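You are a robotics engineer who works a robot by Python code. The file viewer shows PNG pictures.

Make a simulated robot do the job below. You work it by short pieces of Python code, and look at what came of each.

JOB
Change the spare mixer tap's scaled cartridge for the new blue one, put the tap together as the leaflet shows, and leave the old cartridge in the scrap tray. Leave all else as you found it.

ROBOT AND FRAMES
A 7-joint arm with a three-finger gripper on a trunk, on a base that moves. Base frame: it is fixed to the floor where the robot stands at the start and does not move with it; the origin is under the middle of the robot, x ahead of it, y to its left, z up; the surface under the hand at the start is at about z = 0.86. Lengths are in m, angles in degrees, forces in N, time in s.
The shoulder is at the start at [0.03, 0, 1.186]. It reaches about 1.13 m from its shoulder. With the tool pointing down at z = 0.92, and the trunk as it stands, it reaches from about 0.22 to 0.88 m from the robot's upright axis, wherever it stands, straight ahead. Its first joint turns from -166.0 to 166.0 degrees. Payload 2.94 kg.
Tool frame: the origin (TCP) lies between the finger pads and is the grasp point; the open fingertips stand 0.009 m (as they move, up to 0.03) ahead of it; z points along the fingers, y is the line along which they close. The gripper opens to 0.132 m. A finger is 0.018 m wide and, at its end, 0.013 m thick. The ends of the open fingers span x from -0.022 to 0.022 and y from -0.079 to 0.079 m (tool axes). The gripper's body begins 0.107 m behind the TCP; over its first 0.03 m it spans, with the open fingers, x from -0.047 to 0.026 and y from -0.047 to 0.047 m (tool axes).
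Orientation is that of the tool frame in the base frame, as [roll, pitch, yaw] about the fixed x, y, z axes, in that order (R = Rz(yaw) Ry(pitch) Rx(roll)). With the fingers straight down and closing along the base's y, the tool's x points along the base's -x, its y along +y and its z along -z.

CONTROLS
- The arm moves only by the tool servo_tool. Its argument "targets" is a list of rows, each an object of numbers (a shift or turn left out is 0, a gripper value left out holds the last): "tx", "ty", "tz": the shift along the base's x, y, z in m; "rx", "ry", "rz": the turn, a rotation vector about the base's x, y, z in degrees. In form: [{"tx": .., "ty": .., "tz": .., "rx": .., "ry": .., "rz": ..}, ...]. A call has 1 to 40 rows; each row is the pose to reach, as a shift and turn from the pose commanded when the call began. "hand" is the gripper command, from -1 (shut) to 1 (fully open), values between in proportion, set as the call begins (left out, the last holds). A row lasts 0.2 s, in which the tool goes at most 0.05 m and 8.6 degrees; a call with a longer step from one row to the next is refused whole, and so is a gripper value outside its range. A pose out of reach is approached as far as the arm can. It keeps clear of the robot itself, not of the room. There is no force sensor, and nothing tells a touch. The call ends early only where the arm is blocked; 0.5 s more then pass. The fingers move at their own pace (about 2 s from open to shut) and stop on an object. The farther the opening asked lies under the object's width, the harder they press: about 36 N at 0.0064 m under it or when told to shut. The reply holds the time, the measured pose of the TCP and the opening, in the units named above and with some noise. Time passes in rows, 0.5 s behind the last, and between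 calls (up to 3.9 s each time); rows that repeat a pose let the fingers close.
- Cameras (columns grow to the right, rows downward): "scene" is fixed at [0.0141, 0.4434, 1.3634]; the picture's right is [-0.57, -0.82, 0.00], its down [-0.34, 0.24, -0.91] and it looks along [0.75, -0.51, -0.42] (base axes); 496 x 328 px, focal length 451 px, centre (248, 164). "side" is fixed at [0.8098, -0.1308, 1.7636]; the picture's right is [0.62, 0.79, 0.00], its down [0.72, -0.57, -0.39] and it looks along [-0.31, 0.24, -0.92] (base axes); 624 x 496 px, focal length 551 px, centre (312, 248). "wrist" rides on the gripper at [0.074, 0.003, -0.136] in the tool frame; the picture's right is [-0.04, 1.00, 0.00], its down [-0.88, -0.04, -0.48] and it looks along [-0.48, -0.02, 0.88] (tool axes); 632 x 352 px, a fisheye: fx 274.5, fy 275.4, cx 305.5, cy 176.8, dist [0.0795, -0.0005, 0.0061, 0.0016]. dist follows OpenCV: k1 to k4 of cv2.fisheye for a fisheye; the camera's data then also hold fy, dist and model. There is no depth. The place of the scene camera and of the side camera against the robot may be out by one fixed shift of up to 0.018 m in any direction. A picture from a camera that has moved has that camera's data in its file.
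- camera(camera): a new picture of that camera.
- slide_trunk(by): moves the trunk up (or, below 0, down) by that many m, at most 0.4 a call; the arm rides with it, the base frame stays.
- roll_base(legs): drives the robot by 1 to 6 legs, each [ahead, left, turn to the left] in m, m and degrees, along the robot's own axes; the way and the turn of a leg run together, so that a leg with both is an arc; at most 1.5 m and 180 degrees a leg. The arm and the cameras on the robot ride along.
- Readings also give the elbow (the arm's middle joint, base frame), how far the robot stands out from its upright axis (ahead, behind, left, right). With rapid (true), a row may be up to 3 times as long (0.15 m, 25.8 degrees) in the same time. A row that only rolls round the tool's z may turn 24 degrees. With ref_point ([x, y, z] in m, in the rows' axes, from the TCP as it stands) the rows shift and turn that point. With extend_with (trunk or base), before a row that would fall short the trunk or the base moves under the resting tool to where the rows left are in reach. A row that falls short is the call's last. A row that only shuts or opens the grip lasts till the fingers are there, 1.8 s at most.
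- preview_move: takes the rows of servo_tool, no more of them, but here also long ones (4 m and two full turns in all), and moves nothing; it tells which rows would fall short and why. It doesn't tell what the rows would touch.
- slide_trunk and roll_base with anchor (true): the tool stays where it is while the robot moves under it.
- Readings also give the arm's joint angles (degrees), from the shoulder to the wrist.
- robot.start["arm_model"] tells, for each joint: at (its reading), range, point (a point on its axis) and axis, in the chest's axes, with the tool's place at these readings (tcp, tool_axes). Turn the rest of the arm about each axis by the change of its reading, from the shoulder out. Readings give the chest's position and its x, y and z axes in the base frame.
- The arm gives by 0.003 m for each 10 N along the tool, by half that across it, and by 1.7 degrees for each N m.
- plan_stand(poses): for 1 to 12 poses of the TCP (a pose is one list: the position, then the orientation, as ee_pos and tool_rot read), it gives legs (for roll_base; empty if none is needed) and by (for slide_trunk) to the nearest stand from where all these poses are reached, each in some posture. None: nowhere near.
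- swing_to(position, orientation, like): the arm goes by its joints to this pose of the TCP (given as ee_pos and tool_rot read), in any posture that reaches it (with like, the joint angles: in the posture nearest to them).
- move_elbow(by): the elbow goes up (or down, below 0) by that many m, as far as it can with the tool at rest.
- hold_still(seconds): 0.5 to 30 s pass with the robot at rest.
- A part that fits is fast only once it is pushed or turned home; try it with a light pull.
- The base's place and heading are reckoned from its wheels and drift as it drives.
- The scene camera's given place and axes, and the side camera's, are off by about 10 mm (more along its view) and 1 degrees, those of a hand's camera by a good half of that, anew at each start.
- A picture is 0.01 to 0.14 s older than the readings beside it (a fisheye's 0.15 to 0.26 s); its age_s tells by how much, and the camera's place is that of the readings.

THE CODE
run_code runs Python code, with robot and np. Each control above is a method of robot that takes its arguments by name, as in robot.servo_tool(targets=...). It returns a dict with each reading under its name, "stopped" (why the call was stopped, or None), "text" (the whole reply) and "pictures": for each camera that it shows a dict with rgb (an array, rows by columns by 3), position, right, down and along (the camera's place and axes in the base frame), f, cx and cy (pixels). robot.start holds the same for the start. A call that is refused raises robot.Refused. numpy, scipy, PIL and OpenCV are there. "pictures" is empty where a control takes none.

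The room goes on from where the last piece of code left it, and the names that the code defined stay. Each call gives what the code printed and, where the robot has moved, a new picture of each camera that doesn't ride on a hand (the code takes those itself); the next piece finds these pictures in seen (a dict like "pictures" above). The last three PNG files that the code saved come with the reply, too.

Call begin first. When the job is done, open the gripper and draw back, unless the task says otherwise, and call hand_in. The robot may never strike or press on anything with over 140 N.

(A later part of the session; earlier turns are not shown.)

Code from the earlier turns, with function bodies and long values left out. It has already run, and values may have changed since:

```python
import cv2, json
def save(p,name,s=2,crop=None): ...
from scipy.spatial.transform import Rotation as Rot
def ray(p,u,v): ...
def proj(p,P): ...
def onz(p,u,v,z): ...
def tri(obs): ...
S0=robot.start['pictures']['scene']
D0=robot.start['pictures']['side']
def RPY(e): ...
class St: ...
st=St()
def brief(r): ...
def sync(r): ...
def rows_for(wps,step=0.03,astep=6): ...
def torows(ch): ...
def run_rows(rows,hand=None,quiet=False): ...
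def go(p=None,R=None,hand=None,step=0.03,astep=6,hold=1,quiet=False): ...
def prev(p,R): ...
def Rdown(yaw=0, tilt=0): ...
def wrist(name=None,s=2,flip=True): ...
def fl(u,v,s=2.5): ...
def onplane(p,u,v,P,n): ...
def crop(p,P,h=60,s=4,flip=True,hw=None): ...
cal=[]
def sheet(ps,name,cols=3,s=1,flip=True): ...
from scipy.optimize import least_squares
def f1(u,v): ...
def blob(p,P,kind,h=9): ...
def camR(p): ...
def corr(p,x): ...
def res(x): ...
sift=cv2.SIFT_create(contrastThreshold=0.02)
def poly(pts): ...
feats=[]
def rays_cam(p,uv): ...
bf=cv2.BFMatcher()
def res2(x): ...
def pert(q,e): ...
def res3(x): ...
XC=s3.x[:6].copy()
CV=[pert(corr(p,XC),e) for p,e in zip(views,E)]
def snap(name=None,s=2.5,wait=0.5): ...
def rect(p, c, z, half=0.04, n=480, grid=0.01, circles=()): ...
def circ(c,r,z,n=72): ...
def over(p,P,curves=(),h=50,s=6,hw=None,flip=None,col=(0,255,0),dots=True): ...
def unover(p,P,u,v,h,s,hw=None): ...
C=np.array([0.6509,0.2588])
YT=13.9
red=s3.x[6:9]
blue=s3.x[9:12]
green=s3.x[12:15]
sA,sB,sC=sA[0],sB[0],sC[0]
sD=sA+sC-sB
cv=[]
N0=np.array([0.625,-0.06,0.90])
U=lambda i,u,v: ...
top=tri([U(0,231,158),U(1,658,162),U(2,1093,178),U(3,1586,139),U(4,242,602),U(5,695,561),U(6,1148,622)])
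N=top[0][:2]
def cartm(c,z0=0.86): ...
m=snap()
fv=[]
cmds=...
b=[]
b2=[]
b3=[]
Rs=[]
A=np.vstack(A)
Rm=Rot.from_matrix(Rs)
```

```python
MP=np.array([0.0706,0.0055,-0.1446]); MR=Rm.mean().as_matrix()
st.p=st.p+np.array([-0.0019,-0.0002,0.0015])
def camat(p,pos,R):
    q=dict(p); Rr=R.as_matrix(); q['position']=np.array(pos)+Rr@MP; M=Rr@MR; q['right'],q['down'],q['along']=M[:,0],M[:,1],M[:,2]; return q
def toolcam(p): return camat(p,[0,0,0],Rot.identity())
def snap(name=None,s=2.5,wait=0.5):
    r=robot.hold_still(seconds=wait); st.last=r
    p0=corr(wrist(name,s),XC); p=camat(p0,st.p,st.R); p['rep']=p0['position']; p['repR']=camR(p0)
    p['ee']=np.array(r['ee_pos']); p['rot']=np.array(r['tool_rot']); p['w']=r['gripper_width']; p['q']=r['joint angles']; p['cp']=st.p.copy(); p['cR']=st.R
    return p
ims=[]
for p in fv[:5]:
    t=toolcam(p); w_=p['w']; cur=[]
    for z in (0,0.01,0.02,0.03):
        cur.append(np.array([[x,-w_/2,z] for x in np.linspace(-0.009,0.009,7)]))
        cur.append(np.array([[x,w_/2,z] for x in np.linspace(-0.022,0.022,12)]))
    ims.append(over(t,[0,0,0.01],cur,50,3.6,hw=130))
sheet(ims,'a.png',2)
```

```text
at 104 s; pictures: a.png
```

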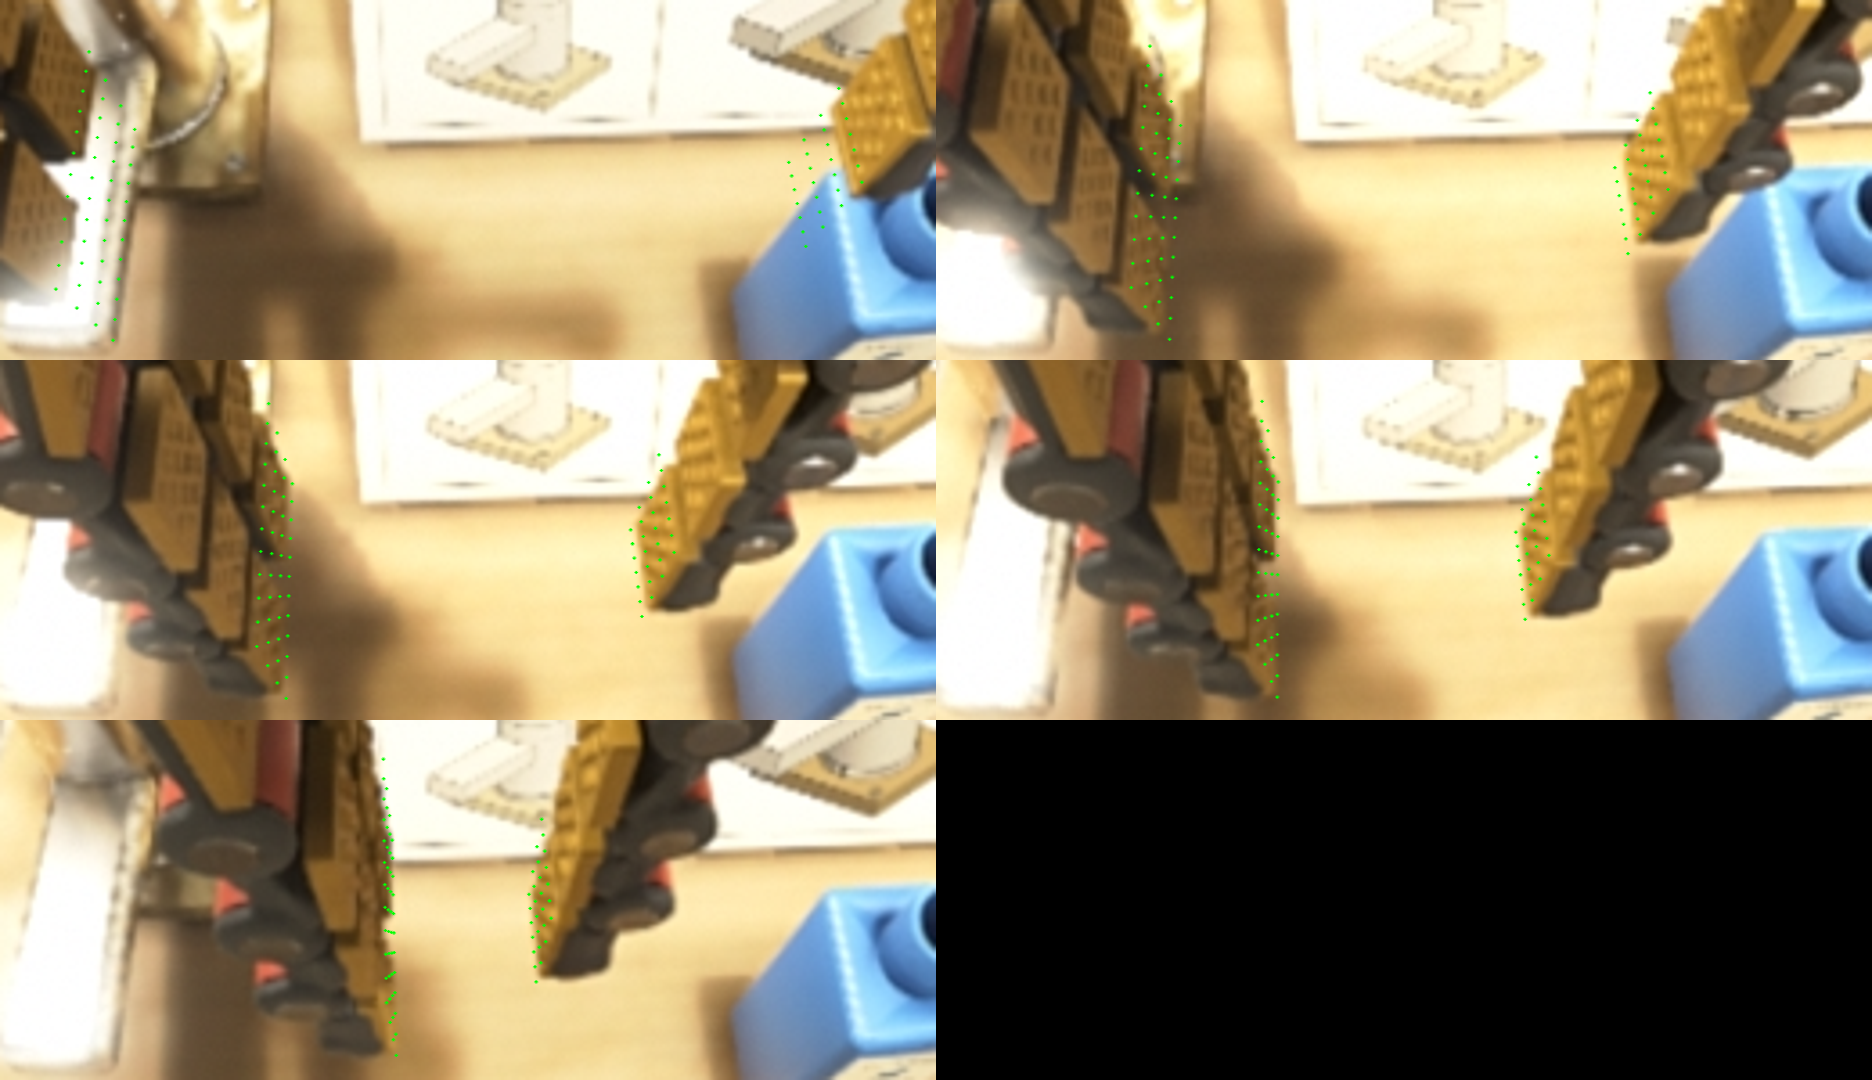

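```python
eu=np.array([np.cos(np.radians(YT)),np.sin(np.radians(YT))]); ev=np.array([-eu[1],eu[0]])
def UV(u,v): return C+u*eu+v*ev
def H(w_): return float(np.clip(w_/0.066-1,-1,1))
go([0.56,0.12,1.08],hand=1)
go([0.56,0.26,1.12],hold=4)
m=snap()
im=rect(m,[0.60,0.26],0.86,0.25,1000,0.05)
spots={'lever':UV(-0.075,0.085),'dome':UV(-0.145,-0.115),'nut':UV(-0.07,-0.125)}
for k,s_ in spots.items(): cv2.circle(im,(int((0.25-(s_[1]-0.26))*2000),int((0.25-(s_[0]-0.6))*2000)),54,(0,255,0),2); print(k,s_)
save(im,'a.png',1)
```

```text
t=105.6 pos=[0.5614 0.1199 1.0833] rot=[-179.9, 0.0, -166.2] w=0.0916 stop=None q=[-12.6, 5.6, 30.2, 92.0, -0.1, 51.9, -1.2] err mm [ 1.4 -0.1  3.3] deg [-0.1 -0.  -0.1]
t=107.8 pos=[0.5588 0.2578 1.1204] rot=[-179.8, -0.1, -166.0] w=0.1312 stop=None q=[-26.0, 10.2, 26.3, 84.6, -0.1, 58.7, 12.2] err mm [-1.2 -2.2  0.4] deg [-0.2  0.   0.1]
lever [0.5577 0.3233]
dome [0.5378 0.1123]
nut [0.613  0.1206]
at 108 s; pictures: scene, side, a.png
```

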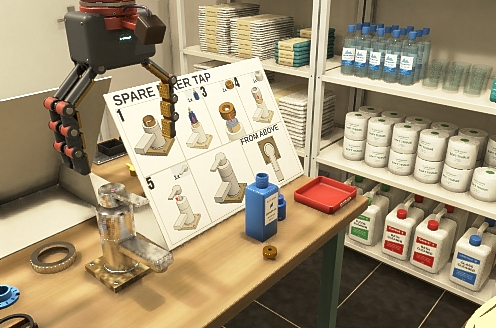

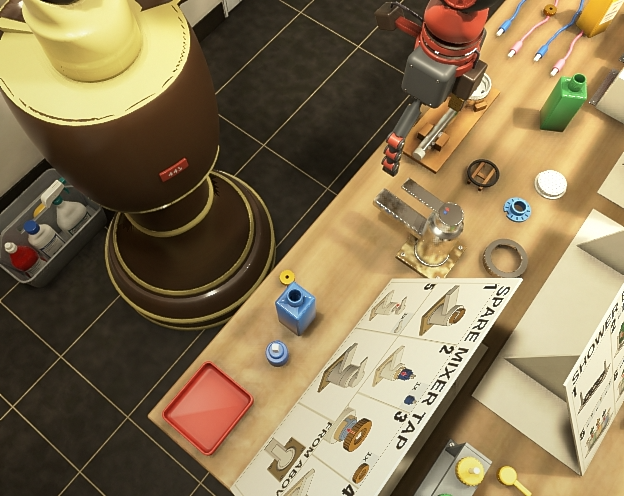

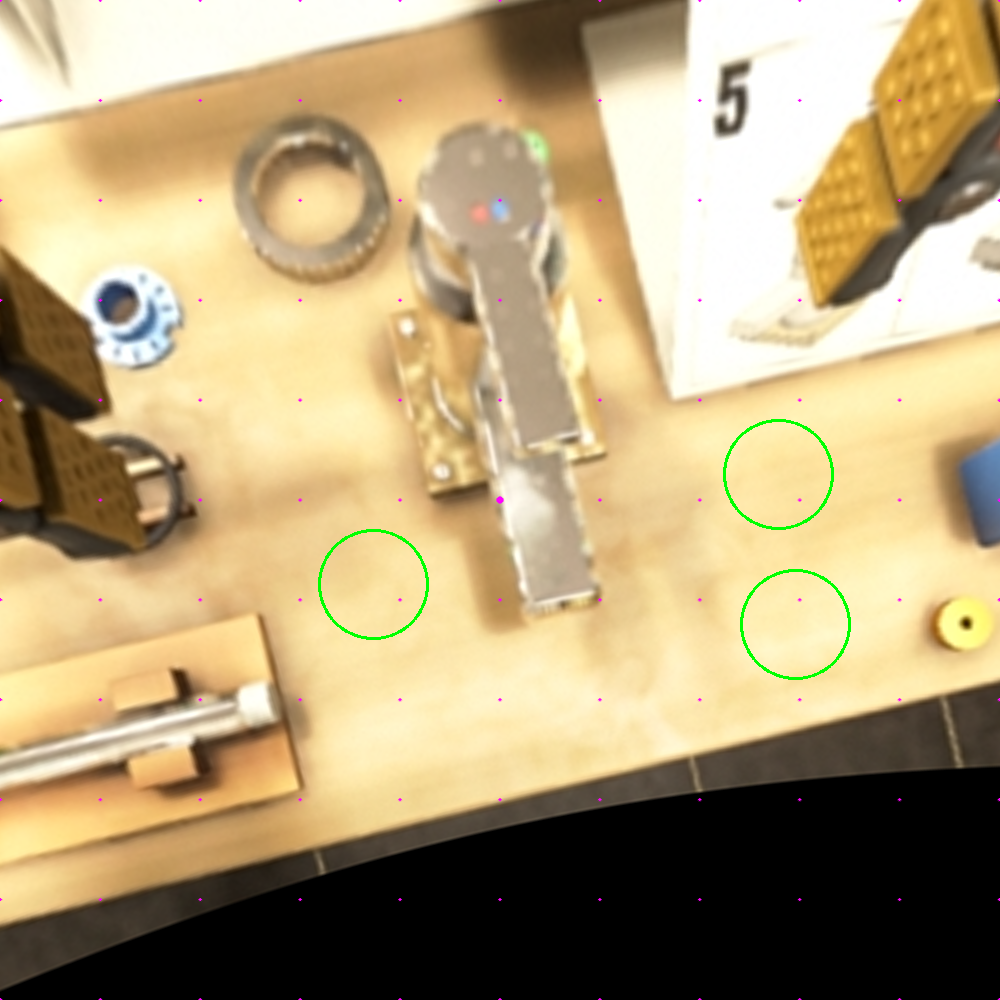

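```python
RT=Rdown(YT,0)
def fixed():
    return robot.camera(camera='scene')['pictures']['scene'],robot.camera(camera='side')['pictures']['side']
go([*C,1.075],RT,hand=H(0.062),hold=5)
p0=snap()
go([*C,1.027],step=0.01,hold=3)
p=snap(); sc,sd=fixed()
sheet([over(q,[*C,1.005],[circ(C,0.019,1.0165,36)],60,5) for q in (p0,p)]+[over(sc,[*C,1.0],[],50,6)],'a.png')
print(p['rep']-p['position'])
```

```text
t=110.2 pos=[0.6511 0.2562 1.0749] rot=[179.8, 0.0, -166.1] w=0.0622 stop=None q=[-22.3, 24.2, 23.9, 71.8, 0.2, 59.7, 8.3] err mm [ 0.2 -2.6 -0.1] deg [0.2 0.  0. ]
t=112.4 pos=[0.6513 0.2572 1.0261] rot=[179.8, 0.0, -166.1] w=0.0622 stop=None q=[-22.3, 26.1, 26.1, 72.5, 0.2, 54.9, 8.3] err mm [ 0.4 -1.6 -0.9] deg [0.2 0.  0. ]
[-0.0012 -0.0023 -0.0009]
at 113 s; pictures: scene, side, a.png
```

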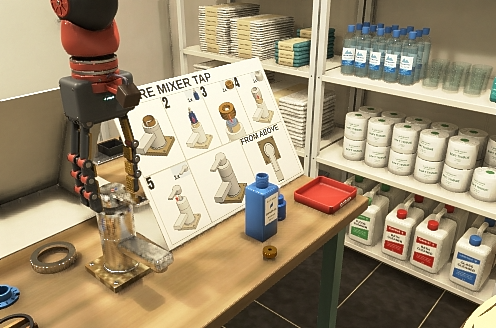

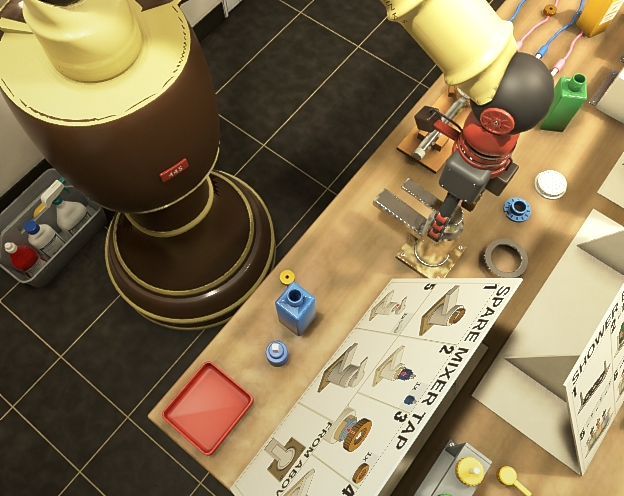

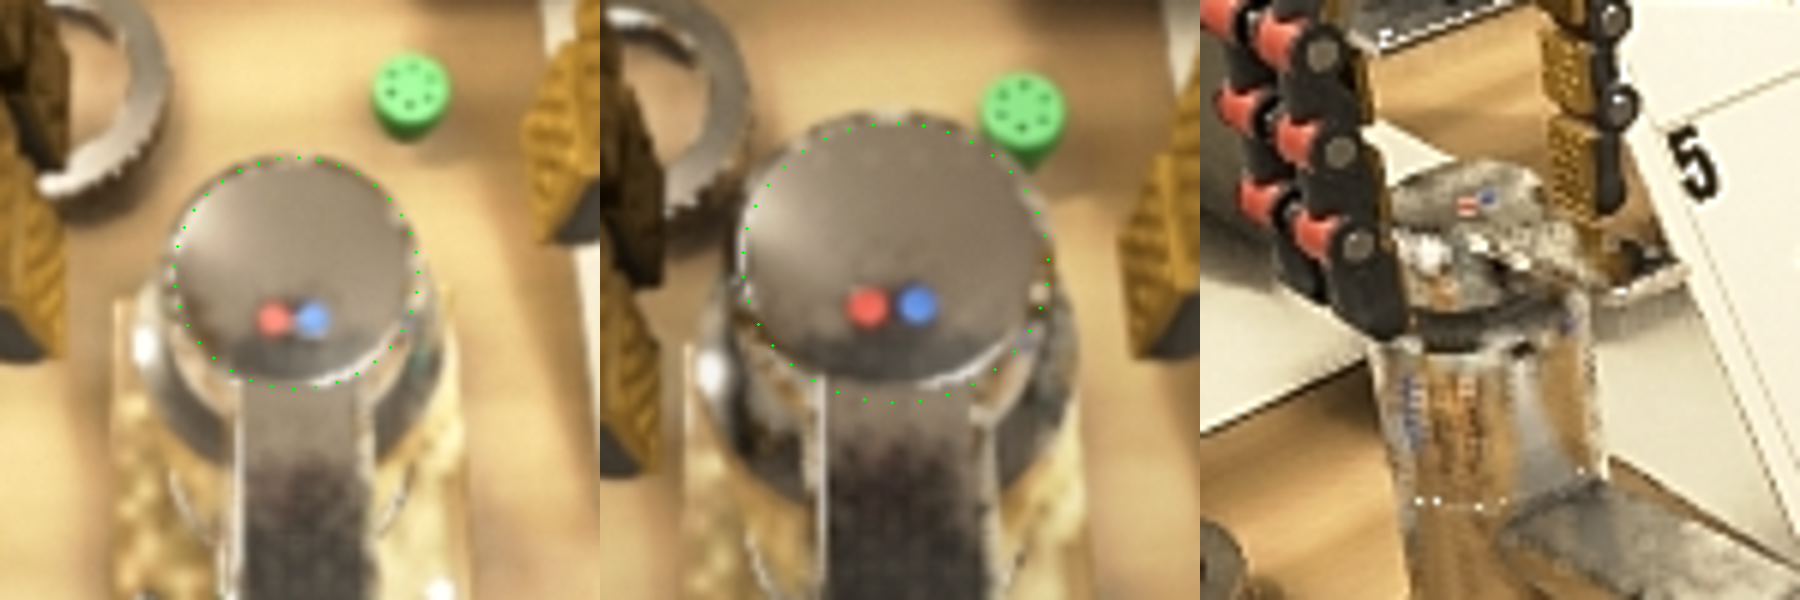

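```python
def getfeat(p,mk=None):
    g=cv2.resize(cv2.cvtColor(p['rgb'],cv2.COLOR_RGB2GRAY),None,fx=2,fy=2,interpolation=cv2.INTER_CUBIC)
    k,d=sift.detectAndCompute(g,None if mk is None else cv2.resize(mk,None,fx=2,fy=2,interpolation=cv2.INTER_NEAREST))
    return np.array([(np.array(a.pt)-0.25+0.5)/2-0.5 for a in k]),d
def buildmap(CVs,feats,minv=3):
    rcs=[rays_cam(p,f[0])@camR(p).T for p,f in zip(CVs,feats)]
    par={}
    def find(a):
        while par.setdefault(a,a)!=a: a=par[a]
        return a
    for i in range(len(CVs)):
        for j in range(i+1,len(CVs)):
            b=CVs[j]['position']-CVs[i]['position']
            for m,n_ in bf.knnMatch(feats[i][1],feats[j][1],k=2):
                if m.distance<0.75*n_.distance:
                    da=rcs[i][m.queryIdx];db=rcs[j][m.trainIdx]; nn=np.cross(b,da); nn/=np.linalg.norm(nn)
                    if abs(nn@db)*275<1.2: par[find((i,m.queryIdx))]=find((j,m.trainIdx))
    tr={}
    for a in list(par): tr.setdefault(find(a),[]).append(a)
    P=[];D=[];I=[]
    for t in tr.values():
        if len(set(a[0] for a in t))<minv: continue
        A=np.zeros((3,3));b=np.zeros(3)
        for i,k in t:
            d=rcs[i][k];M=np.eye(3)-np.outer(d,d);A+=M;b+=M@CVs[i]['position']
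        if np.linalg.eigvalsh(A)[0]<0.015: continue
        X=np.linalg.solve(A,b)
        e=[np.linalg.norm(proj(CVs[i],X)-feats[i][0][k]) for i,k in t]
        if max(e)>1.3: continue
        if np.linalg.norm(X[:2]-C)<0.13 and X[2]>0.88 and (X[:2]-C)@ev>-0.05 and abs((X[:2]-C)@ev)<0.05: continue
        for i,k in t: D.append(feats[i][1][k]); I.append(len(P))
        P.append(X)
    return np.array(P),np.array(D),np.array(I)
MAP=buildmap(CV,feats); print(len(MAP[0]),(np.linalg.norm(MAP[0]-[*C,0.86],axis=1)<0.25).sum())
def locate(p,verbose=True,gate=7):
    uv,d=getfeat(p); P,D,I=MAP; pr=proj(p,P); Ps=[];Us=[]
    for k in range(len(P)):
        if not(5<pr[k,0]<627 and 3<pr[k,1]<349): continue
        c_=np.where(np.linalg.norm(uv-pr[k],axis=1)<gate)[0]
        if len(c_)==0: continue
        dd=np.linalg.norm(d[c_][:,None]-D[I==k][None],axis=2).min(1)
        if dd.min()<230: Ps.append(P[k]);Us.append(uv[c_[dd.argmin()]])
    Ps=np.array(Ps);Us=np.array(Us)
    def mk(e):
        R=Rot.from_rotvec(e[3:])*p['cR']; return camat(p,p['cp']+e[:3],R),R
    f=lambda e: np.concatenate([(proj(mk(e)[0],Ps)-Us).ravel(),e[:3]/0.005*0.5,e[3:]/0.01*0.5])
    s=least_squares(f,np.zeros(6),loss='soft_l1',f_scale=0.5,x_scale=0.001)
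    s=least_squares(f,s.x,loss='cauchy',f_scale=0.5,x_scale=0.001)
    q,R=mk(s.x); q['tp']=p['cp']+s.x[:3]; q['tR']=R
    r_=np.linalg.norm(s.fun[:-6].reshape(-1,2),axis=1)
    if verbose: print('loc n',len(Ps),'inl',(r_<1).sum(),'tcp',q['tp'],'d mm',(s.x[:3]*1000).round(1),'deg',np.degrees(s.x[3:]).round(2),'| ee-cmd',((p['ee']-p['cp'])*1000).round(1))
    return q
q0=locate(p0);q=locate(p);locate(m)
sheet([over(a,[*C,1.005],[circ(C,0.019,1.0165,36),np.array([red,blue,green])],60,5) for a in (q0,q)],'a.png',2)
```

```text
573 282
loc n 236 inl 215 tcp [0.6517 0.258  1.0747] d mm [ 0.8 -0.8 -0.3] deg [ 0.09  0.13 -0.02] | ee-cmd [ 0.3 -2.5 -0.3]
loc n 190 inl 158 tcp [0.6504 0.258  1.0258] d mm [-0.5 -0.8 -1.2] deg [ 0.08  0.07 -0.03] | ee-cmd [ 0.5 -1.5 -0.9]
loc n 160 inl 132 tcp [0.558  0.2589 1.1205] d mm [-2.  -1.1  0.5] deg [-0.24  0.21 -0.01] | ee-cmd [-1.1 -2.6  0.5]
at 113 s; pictures: a.png
```

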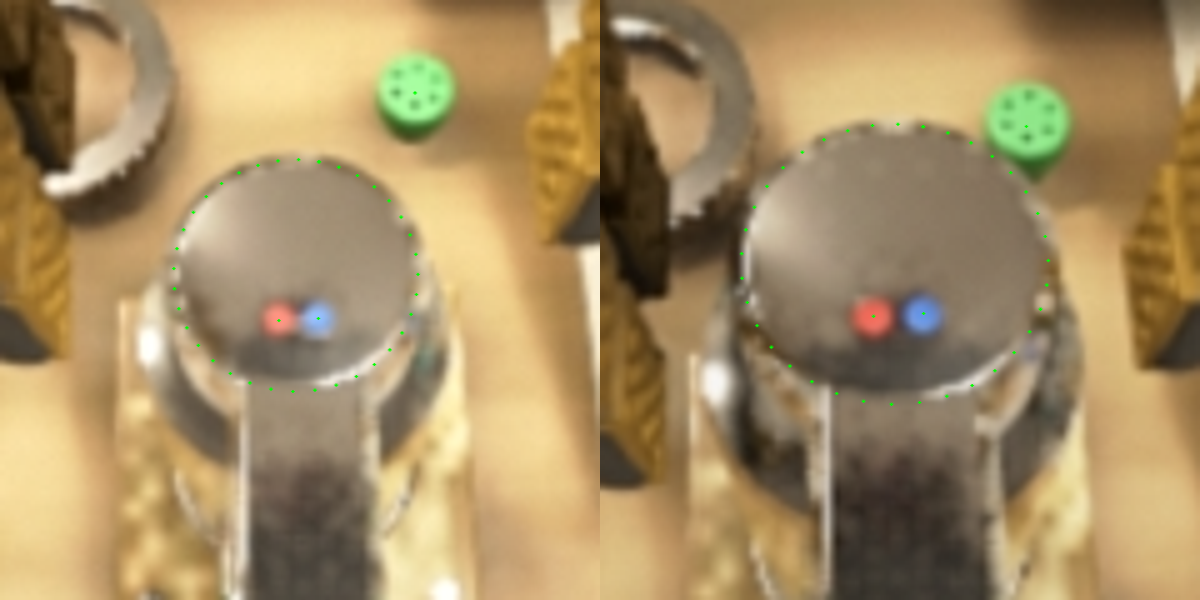

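```python
def look(**k): return locate(snap(**k))
def nudge(q,target):
    d=np.array(target)-q['tp']; go(st.p+d,hold=2,quiet=True)
nudge(q,[*C,1.027])
go(hand=H(0.030),hold=8)
g1=look(); print(g1['w']); G_lever=g1
out=[g1]
for dz in (0.004,0.006):
    go(st.p+[0,0,dz],step=0.002,hold=2); out.append(look()); print(out[-1]['w'])
sc,sd=fixed()
sheet([over(toolcam(a),[0,0,0.02],[],60,5) for a in out]+[over(sc,[*C,1.0],[],50,6)],'a.png',2)
```

```text
t=116.5 pos=[0.6512 0.2565 1.0269] rot=[179.9, -0.1, -166.1] w=0.0409 stop=None q=[-22.4, 26.3, 25.9, 72.3, 0.2, 55.3, 8.4] err mm [-0.2 -3.1 -1.3] deg [ 0.1  0.1 -0. ]
loc n 215 inl 177 tcp [0.6513 0.2585 1.0275] d mm [-0.1 -1.1 -0.7] deg [ 0.02  0.12 -0.  ] | ee-cmd [-0.2 -3.1 -1.3]
0.0409
t=117.9 pos=[0.6512 0.2565 1.0269] rot=[179.9, -0.1, -166.1] w=0.0409 stop=None q=[-22.4, 26.0, 26.0, 72.5, 0.1, 55.2, 8.5] err mm [-0.2 -3.1 -5.3] deg [ 0.1  0.1 -0. ]
loc n 222 inl 186 tcp [0.6513 0.2585 1.0275] d mm [-0.1 -1.1 -4.7] deg [0.   0.13 0.  ] | ee-cmd [-0.2 -3.1 -5.3]
0.0409
t=119.5 pos=[0.6517 0.2583 1.0365] rot=[179.9, -0.1, -166.0] w=0.0409 stop=None q=[-22.5, 25.8, 25.5, 72.2, 0.0, 56.1, 8.7] err mm [ 0.3 -1.3 -1.7] deg [0.1 0.1 0.1]
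loc n 258 inl 223 tcp [0.6513 0.2591 1.0367] d mm [-0.1 -0.5 -1.5] deg [-0.11  0.12 -0.04] | ee-cmd [ 0.3 -1.3 -1.6]
0.0409
at 120 s; pictures: scene, side, a.png
```

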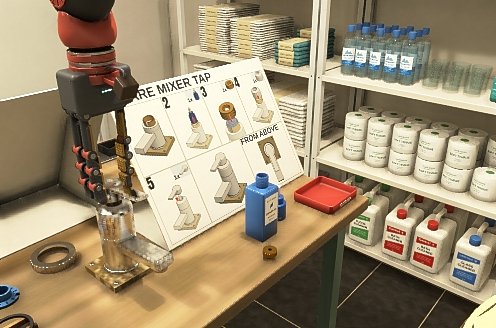

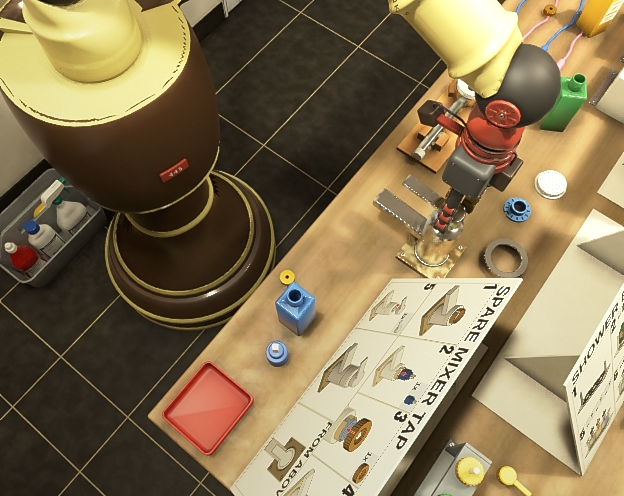

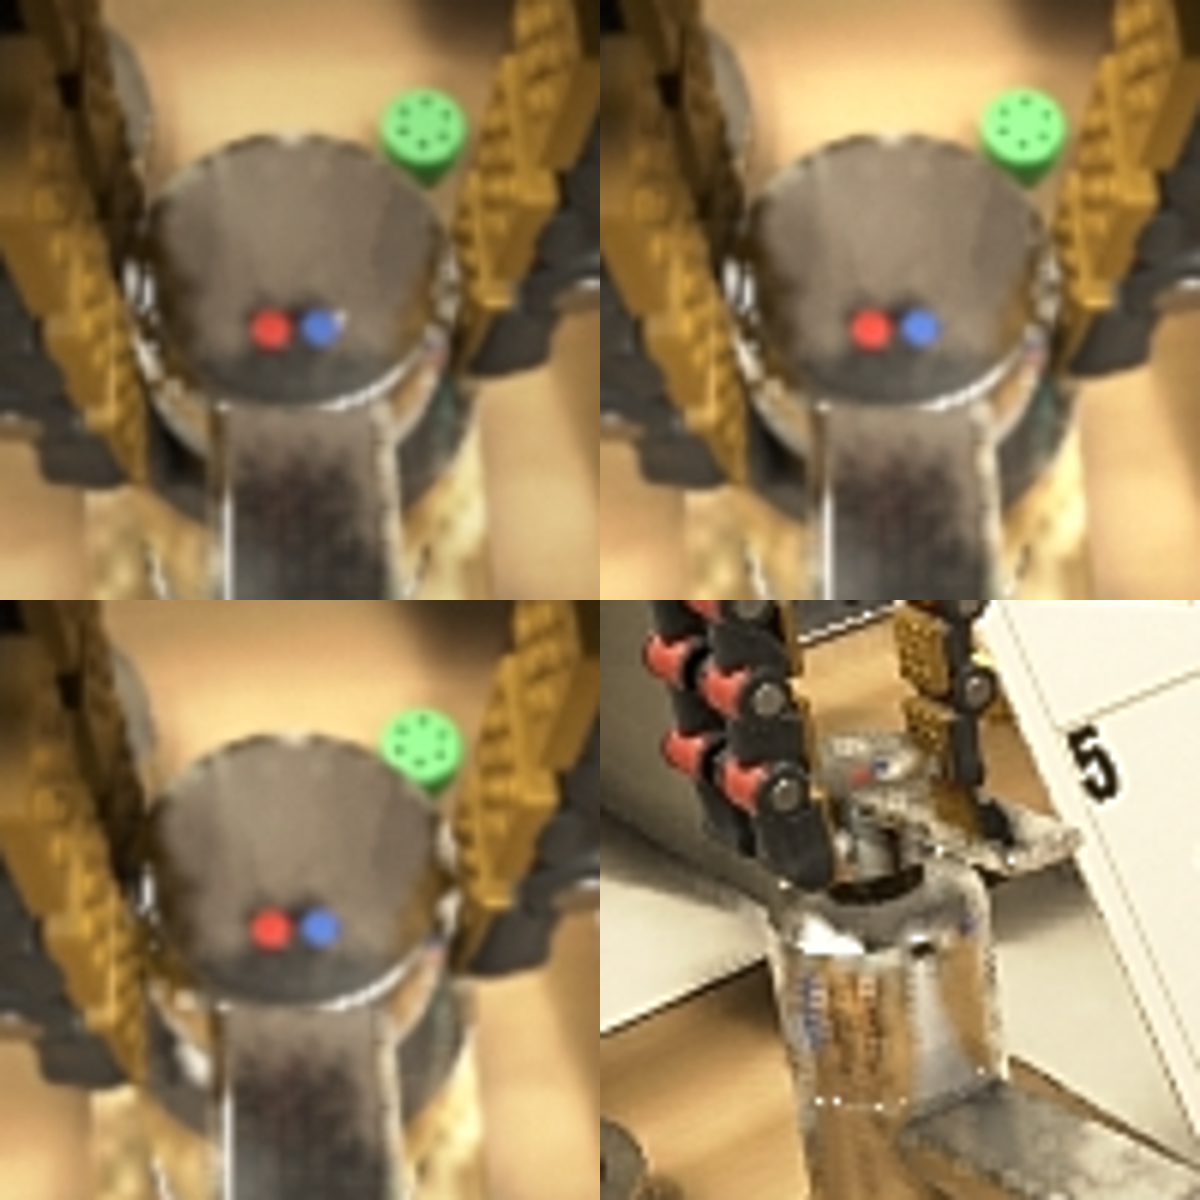

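```python
go([*st.p[:2],1.075],step=0.005,hold=2)
q=look(); sc,sd=fixed()
# local calibration of fixed cameras
def calfix(p,pts):
    f=lambda e: np.concatenate([np.concatenate([proj(pert(p,e),P)-np.array(uv) for P,uv in pts]),e[:3]/0.015*0.3,e[3:]/0.02*0.3])
    s=least_squares(f,np.zeros(6),x_scale=0.01); print(s.x,s.fun[:-6].round(1)); return s.x
Pq=[0.6508,0.2590,0.95]
us=lambda u,v: unover(S0,Pq,u,v,60,8)[1:]; ud=lambda u,v: unover(D0,Pq,u,v,60,8)[1:]
ES=calfix(S0,[(sA,us(246,740)),(sD,us(440,888)),(red,us(413,145)),(blue,us(438,133))])
ED=calfix(D0,[(sC,ud(1143,618)),(sA,ud(1603,567)),(sB,ud(1422,806)),(red,ud(1497,260)),(blue,ud(1482,285)),(top[0],(688/2.5-0.3,868/2.5-0.3))])
def fixed():
    return pert(robot.camera(camera='scene')['pictures']['scene'],ES),pert(robot.camera(camera='side')['pictures']['side'],ED)
sc,sd=fixed(); dz=q['tp'][2]-1.0275
sheet([over(sc,[*C,1.0],[],60,8),over(sc,[*C,1.0],[circ(C,0.0205,1.0165+dz,24),circ(C,0.0205,0.995+dz,24),circ(C,0.027,0.987,24),circ(C,0.027,0.95,24),circ(C,0.027,0.935,24)],60,8)],'a.png',2)
```

```text
t=122.1 pos=[0.6518 0.258  1.0744] rot=[179.8, -0.2, -166.0] w=0.0409 stop=None q=[-22.5, 24.4, 23.8, 71.6, 0.2, 59.9, 8.5] err mm [ 0.4 -1.6 -0.6] deg [0.1 0.2 0.1]
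loc n 280 inl 247 tcp [0.652  0.2606 1.0746] d mm [ 0.6  0.9 -0.4] deg [ 0.04  0.16 -0.03] | ee-cmd [ 0.5 -1.5 -0.7]
[ 0.002  -0.0096 -0.0184  0.0027  0.0023  0.001 ] [-0.1 -0.   0.1 -0.  -0.1  0.   0.1  0.1]
[ 0.0001 -0.0004 -0.0046 -0.0048 -0.0036 -0.0058] [-0.2  0.2 -0.  -0.5  0.2  0.4  0.1  0.2 -0.1 -0.1  0.  -0.1]
at 123 s; pictures: scene, side, a.png
```

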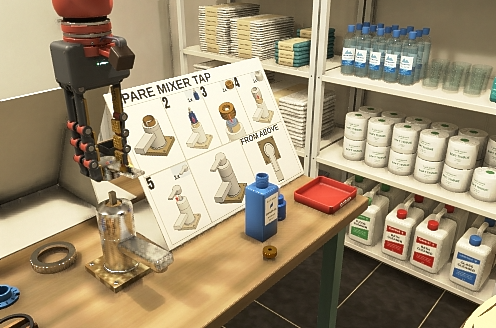

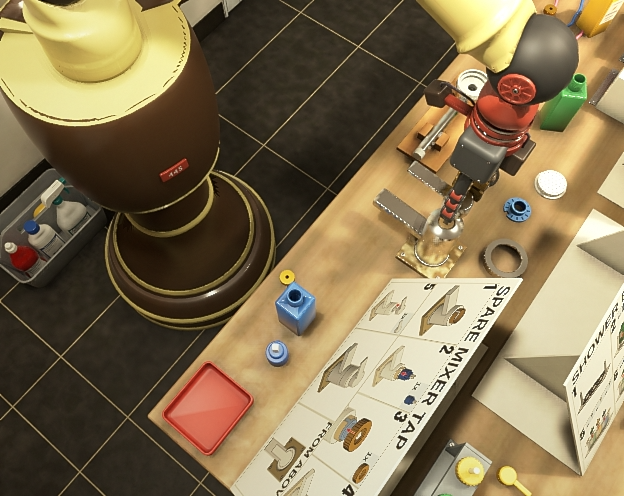

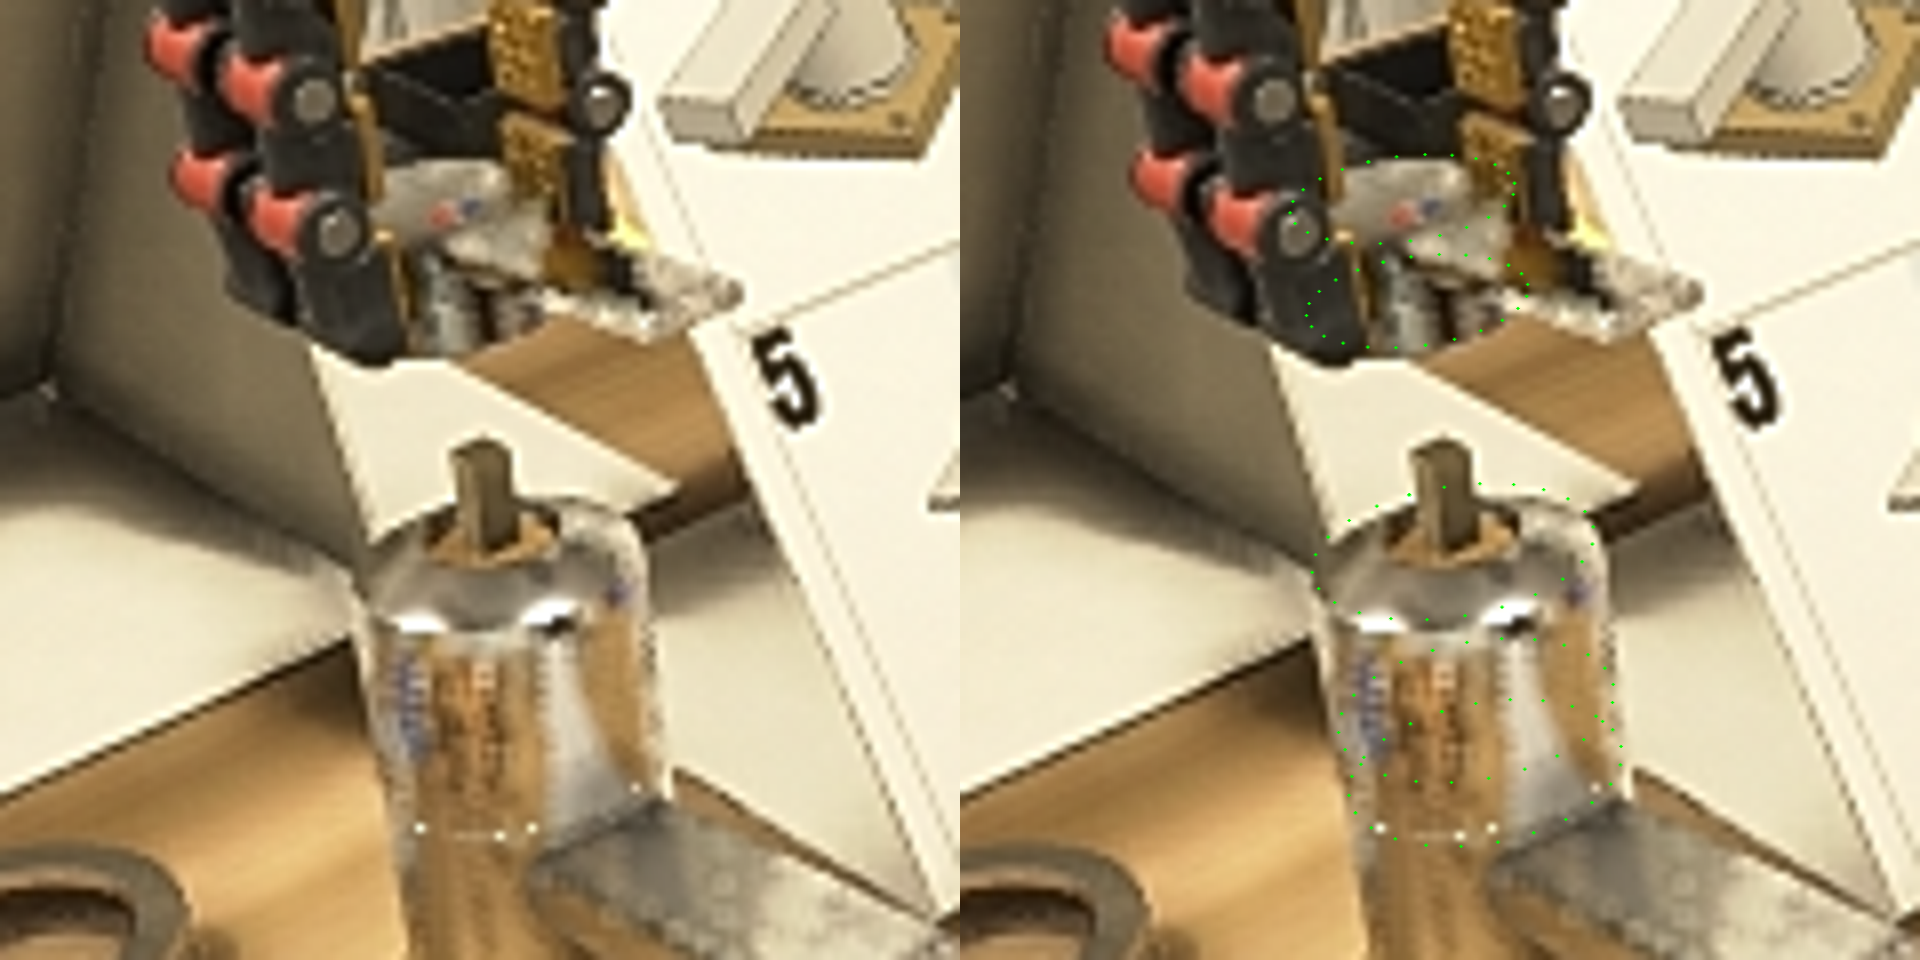

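```python
P=MAP[0]; sel=(abs(P[:,2]-0.86)<0.006)&(np.linalg.norm(P[:,:2]-C,axis=1)<0.25); print(sel.sum(),np.percentile(P[sel,2],[10,25,50,75,90]))
SL=UV(-0.075,0.088)
go([*SL,1.075])
go([*SL,0.93],step=0.02)
go([*SL,0.900],step=0.006,hold=2)
q=look('w.png'); sc,sd=fixed()
sheet([over(sc,[*SL,0.89],[],50,8),over(sd,[*SL,0.89],[],50,8)],'a.png',2)
```

```text
43 [0.8574 0.8607 0.8636 0.8643 0.865 ]
t=124.2 pos=[0.5572 0.3284 1.076 ] rot=[179.8, -0.2, -166.0] w=0.0409 stop=None q=[-31.8, 16.3, 27.0, 80.7, 0.2, 55.7, 17.8] err mm [0.2 2.2 1. ] deg [0.1 0.2 0.1]
t=126.4 pos=[0.557  0.325  0.9304] rot=[179.8, -0.1, -166.0] w=0.0409 stop=None q=[-31.6, 24.7, 33.2, 80.0, 0.2, 41.7, 17.5] err mm [ 0.  -1.2  0.4] deg [0.2 0.1 0.1]
t=127.9 pos=[0.5562 0.324  0.8989] rot=[179.8, -0.1, -166.0] w=0.0409 stop=None q=[-31.5, 27.0, 34.5, 79.4, 0.2, 38.8, 17.5] err mm [-0.8 -2.2 -1.1] deg [0.2 0.1 0.1]
Traceback (most recent call last):
  File "code24", line 7, in <module>
    q=look('w.png'); sc,sd=fixed()
TypeError: look() takes 0 positional arguments but 1 was given
at 128 s; pictures: scene, side
```

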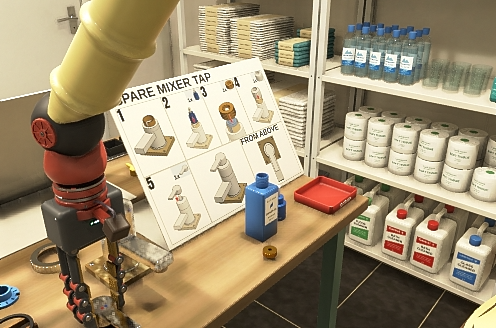

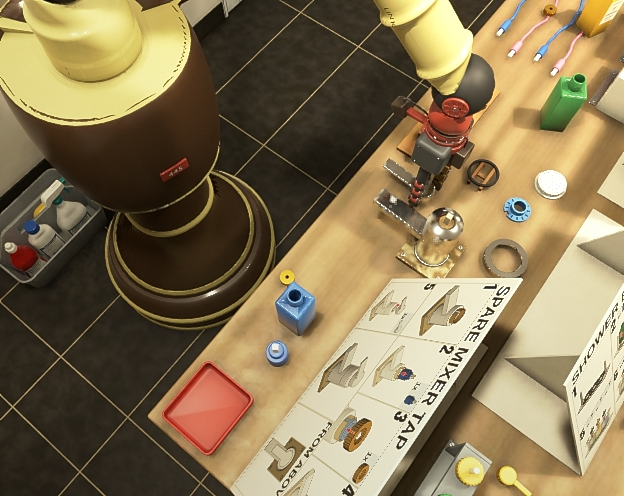

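```python
def look(*a,**k): return locate(snap(*a,**k))
q=look()
for i in range(4):
    go(st.p+[0,0,-0.002],step=0.002,hold=1,quiet=True); q=look(); print(st.p[2],q['ee'],q['rot'])
save(q['rgb'][::-1,::-1].copy(),'w.png',2)
```

```text
loc n 13 inl 9 tcp [0.5562 0.3247 0.898 ] d mm [-0.8 -1.5 -2. ] deg [ 0.02  0.15 -0.05] | ee-cmd [-0.6 -2.  -1.1]
loc n 14 inl 7 tcp [0.5561 0.3258 0.8963] d mm [-0.9 -0.4 -1.7] deg [-0.13  0.41 -0.03] | ee-cmd [-2.  -1.7 -2.1]
0.898 [0.555  0.3245 0.8959] [ 179.8   -0.1 -166. ]
loc n 17 inl 9 tcp [0.5556 0.3266 0.8952] d mm [-1.3  0.4 -0.8] deg [-0.12  0.28 -0.08] | ee-cmd [-2.1 -1.5 -0.5]
0.896 [0.5549 0.3247 0.8955] [ 179.8   -0.1 -166. ]
loc n 15 inl 8 tcp [0.5571 0.3246 0.8956] d mm [ 0.1 -1.6  1.6] deg [-0.16  1.09  0.04] | ee-cmd [-0.3 -2.5  1. ]
0.894 [0.5567 0.3237 0.895 ] [ 179.8   -0.2 -166. ]
loc n 18 inl 8 tcp [0.5562 0.3269 0.8947] d mm [-0.8  0.7  2.7] deg [-0.2   0.26 -0.16] | ee-cmd [-0.3 -2.5  3. ]
0.892 [0.5567 0.3237 0.895 ] [ 179.8   -0.2 -166. ]
at 133 s; pictures: scene, side, w.png
```

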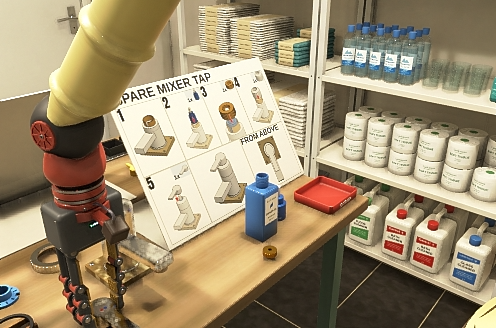

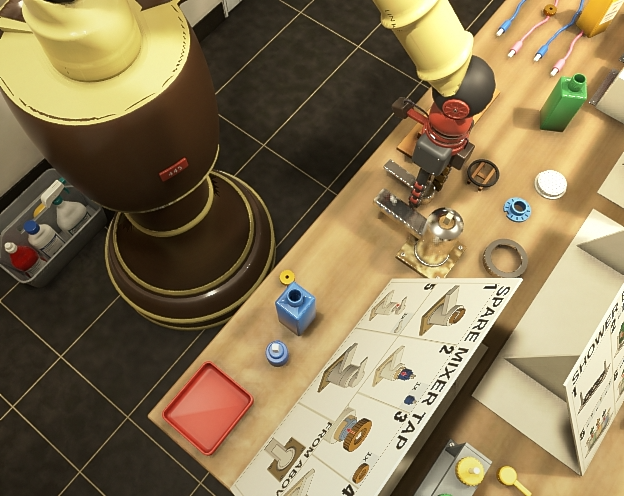

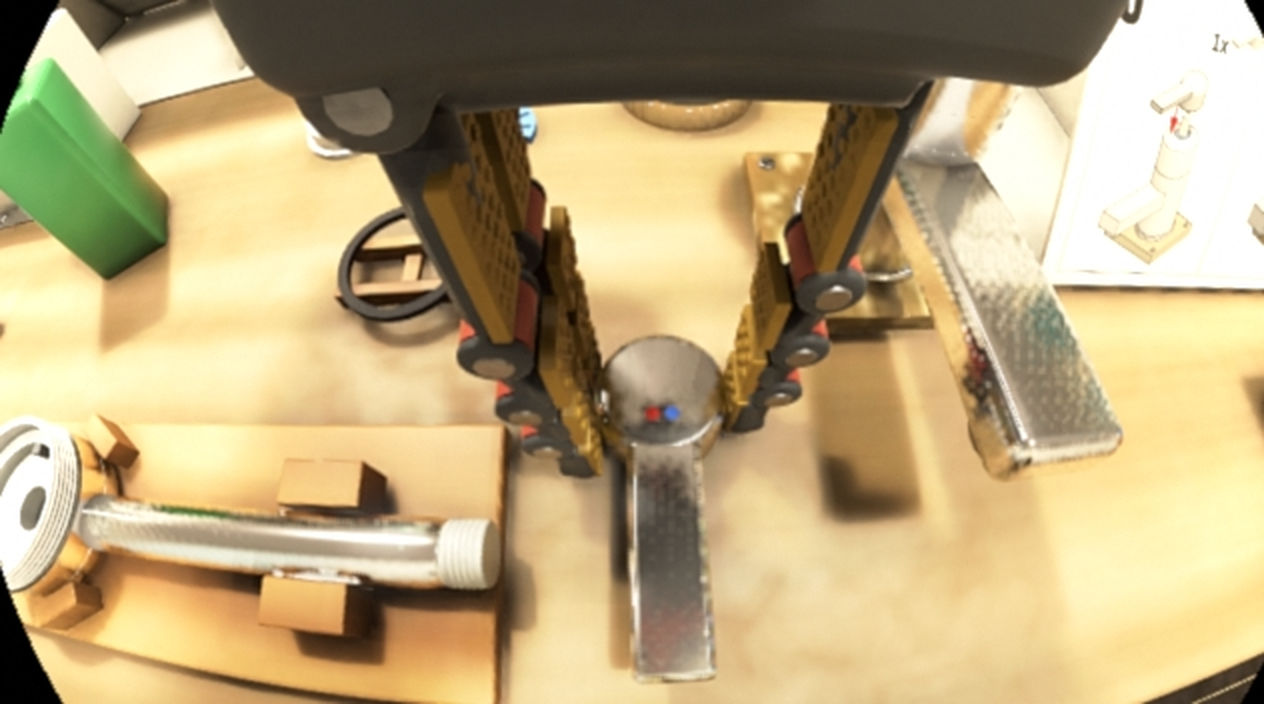

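```python
go([*SL,0.895],hold=1,quiet=True); L_put=st.p.copy()
go(hand=H(0.058),hold=5)
pl=snap()
go([*SL,0.93],step=0.008); go([*SL,1.07],hold=2)
pl2=look()
go([*C,1.07],hand=H(0.078),hold=4)
d0=look()
sheet([over(toolcam(a),[0.02,0,0.02],[],80,4) for a in (q,pl)]+[over(d0,[*C,0.99],[],53.4//1,6)[:640,:640] if False else over(d0,[*C,0.99],[],40,8)],'a.png',3)
save(d0['rgb'][::-1,::-1].copy(),'w.png',2)
```

```text
t=135.1 pos=[0.5565 0.3237 0.8951] rot=[179.8, -0.2, -166.0] w=0.0578 stop=None q=[-31.6, 27.4, 34.5, 79.1, 0.2, 38.8, 17.6] err mm [-0.5 -2.5  0.1] deg [0.1 0.2 0.1]
t=137.0 pos=[0.5563 0.3252 0.9322] rot=[179.8, -0.2, -166.0] w=0.0578 stop=None q=[-31.6, 24.7, 33.2, 80.0, 0.2, 41.8, 17.5] err mm [-0.7 -1.   2.2] deg [0.1 0.2 0.1]
t=138.8 pos=[0.5565 0.325  1.0674] rot=[179.8, -0.2, -166.0] w=0.0578 stop=None q=[-31.6, 16.7, 27.3, 80.9, 0.2, 54.9, 17.6] err mm [-0.5 -1.2 -2.6] deg [0.1 0.2 0.1]
loc n 180 inl 157 tcp [0.5564 0.3262 1.0666] d mm [-0.6  0.  -3.4] deg [-0.03  0.19 -0.03] | ee-cmd [-0.5 -1.2 -2.8]
t=141.0 pos=[0.6511 0.2604 1.0695] rot=[179.8, 0.0, -166.0] w=0.0776 stop=None q=[-22.7, 24.6, 24.0, 71.9, 0.2, 59.1, 8.7] err mm [ 0.2  1.6 -0.5] deg [0.2 0.  0.1]
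loc n 209 inl 194 tcp [0.6506 0.2626 1.0688] d mm [-0.3  3.8 -1.2] deg [ 0.09 -0.02 -0.04] | ee-cmd [-0.2  1.8 -0.3]
at 142 s; pictures: scene, side, a.png, w.png
```

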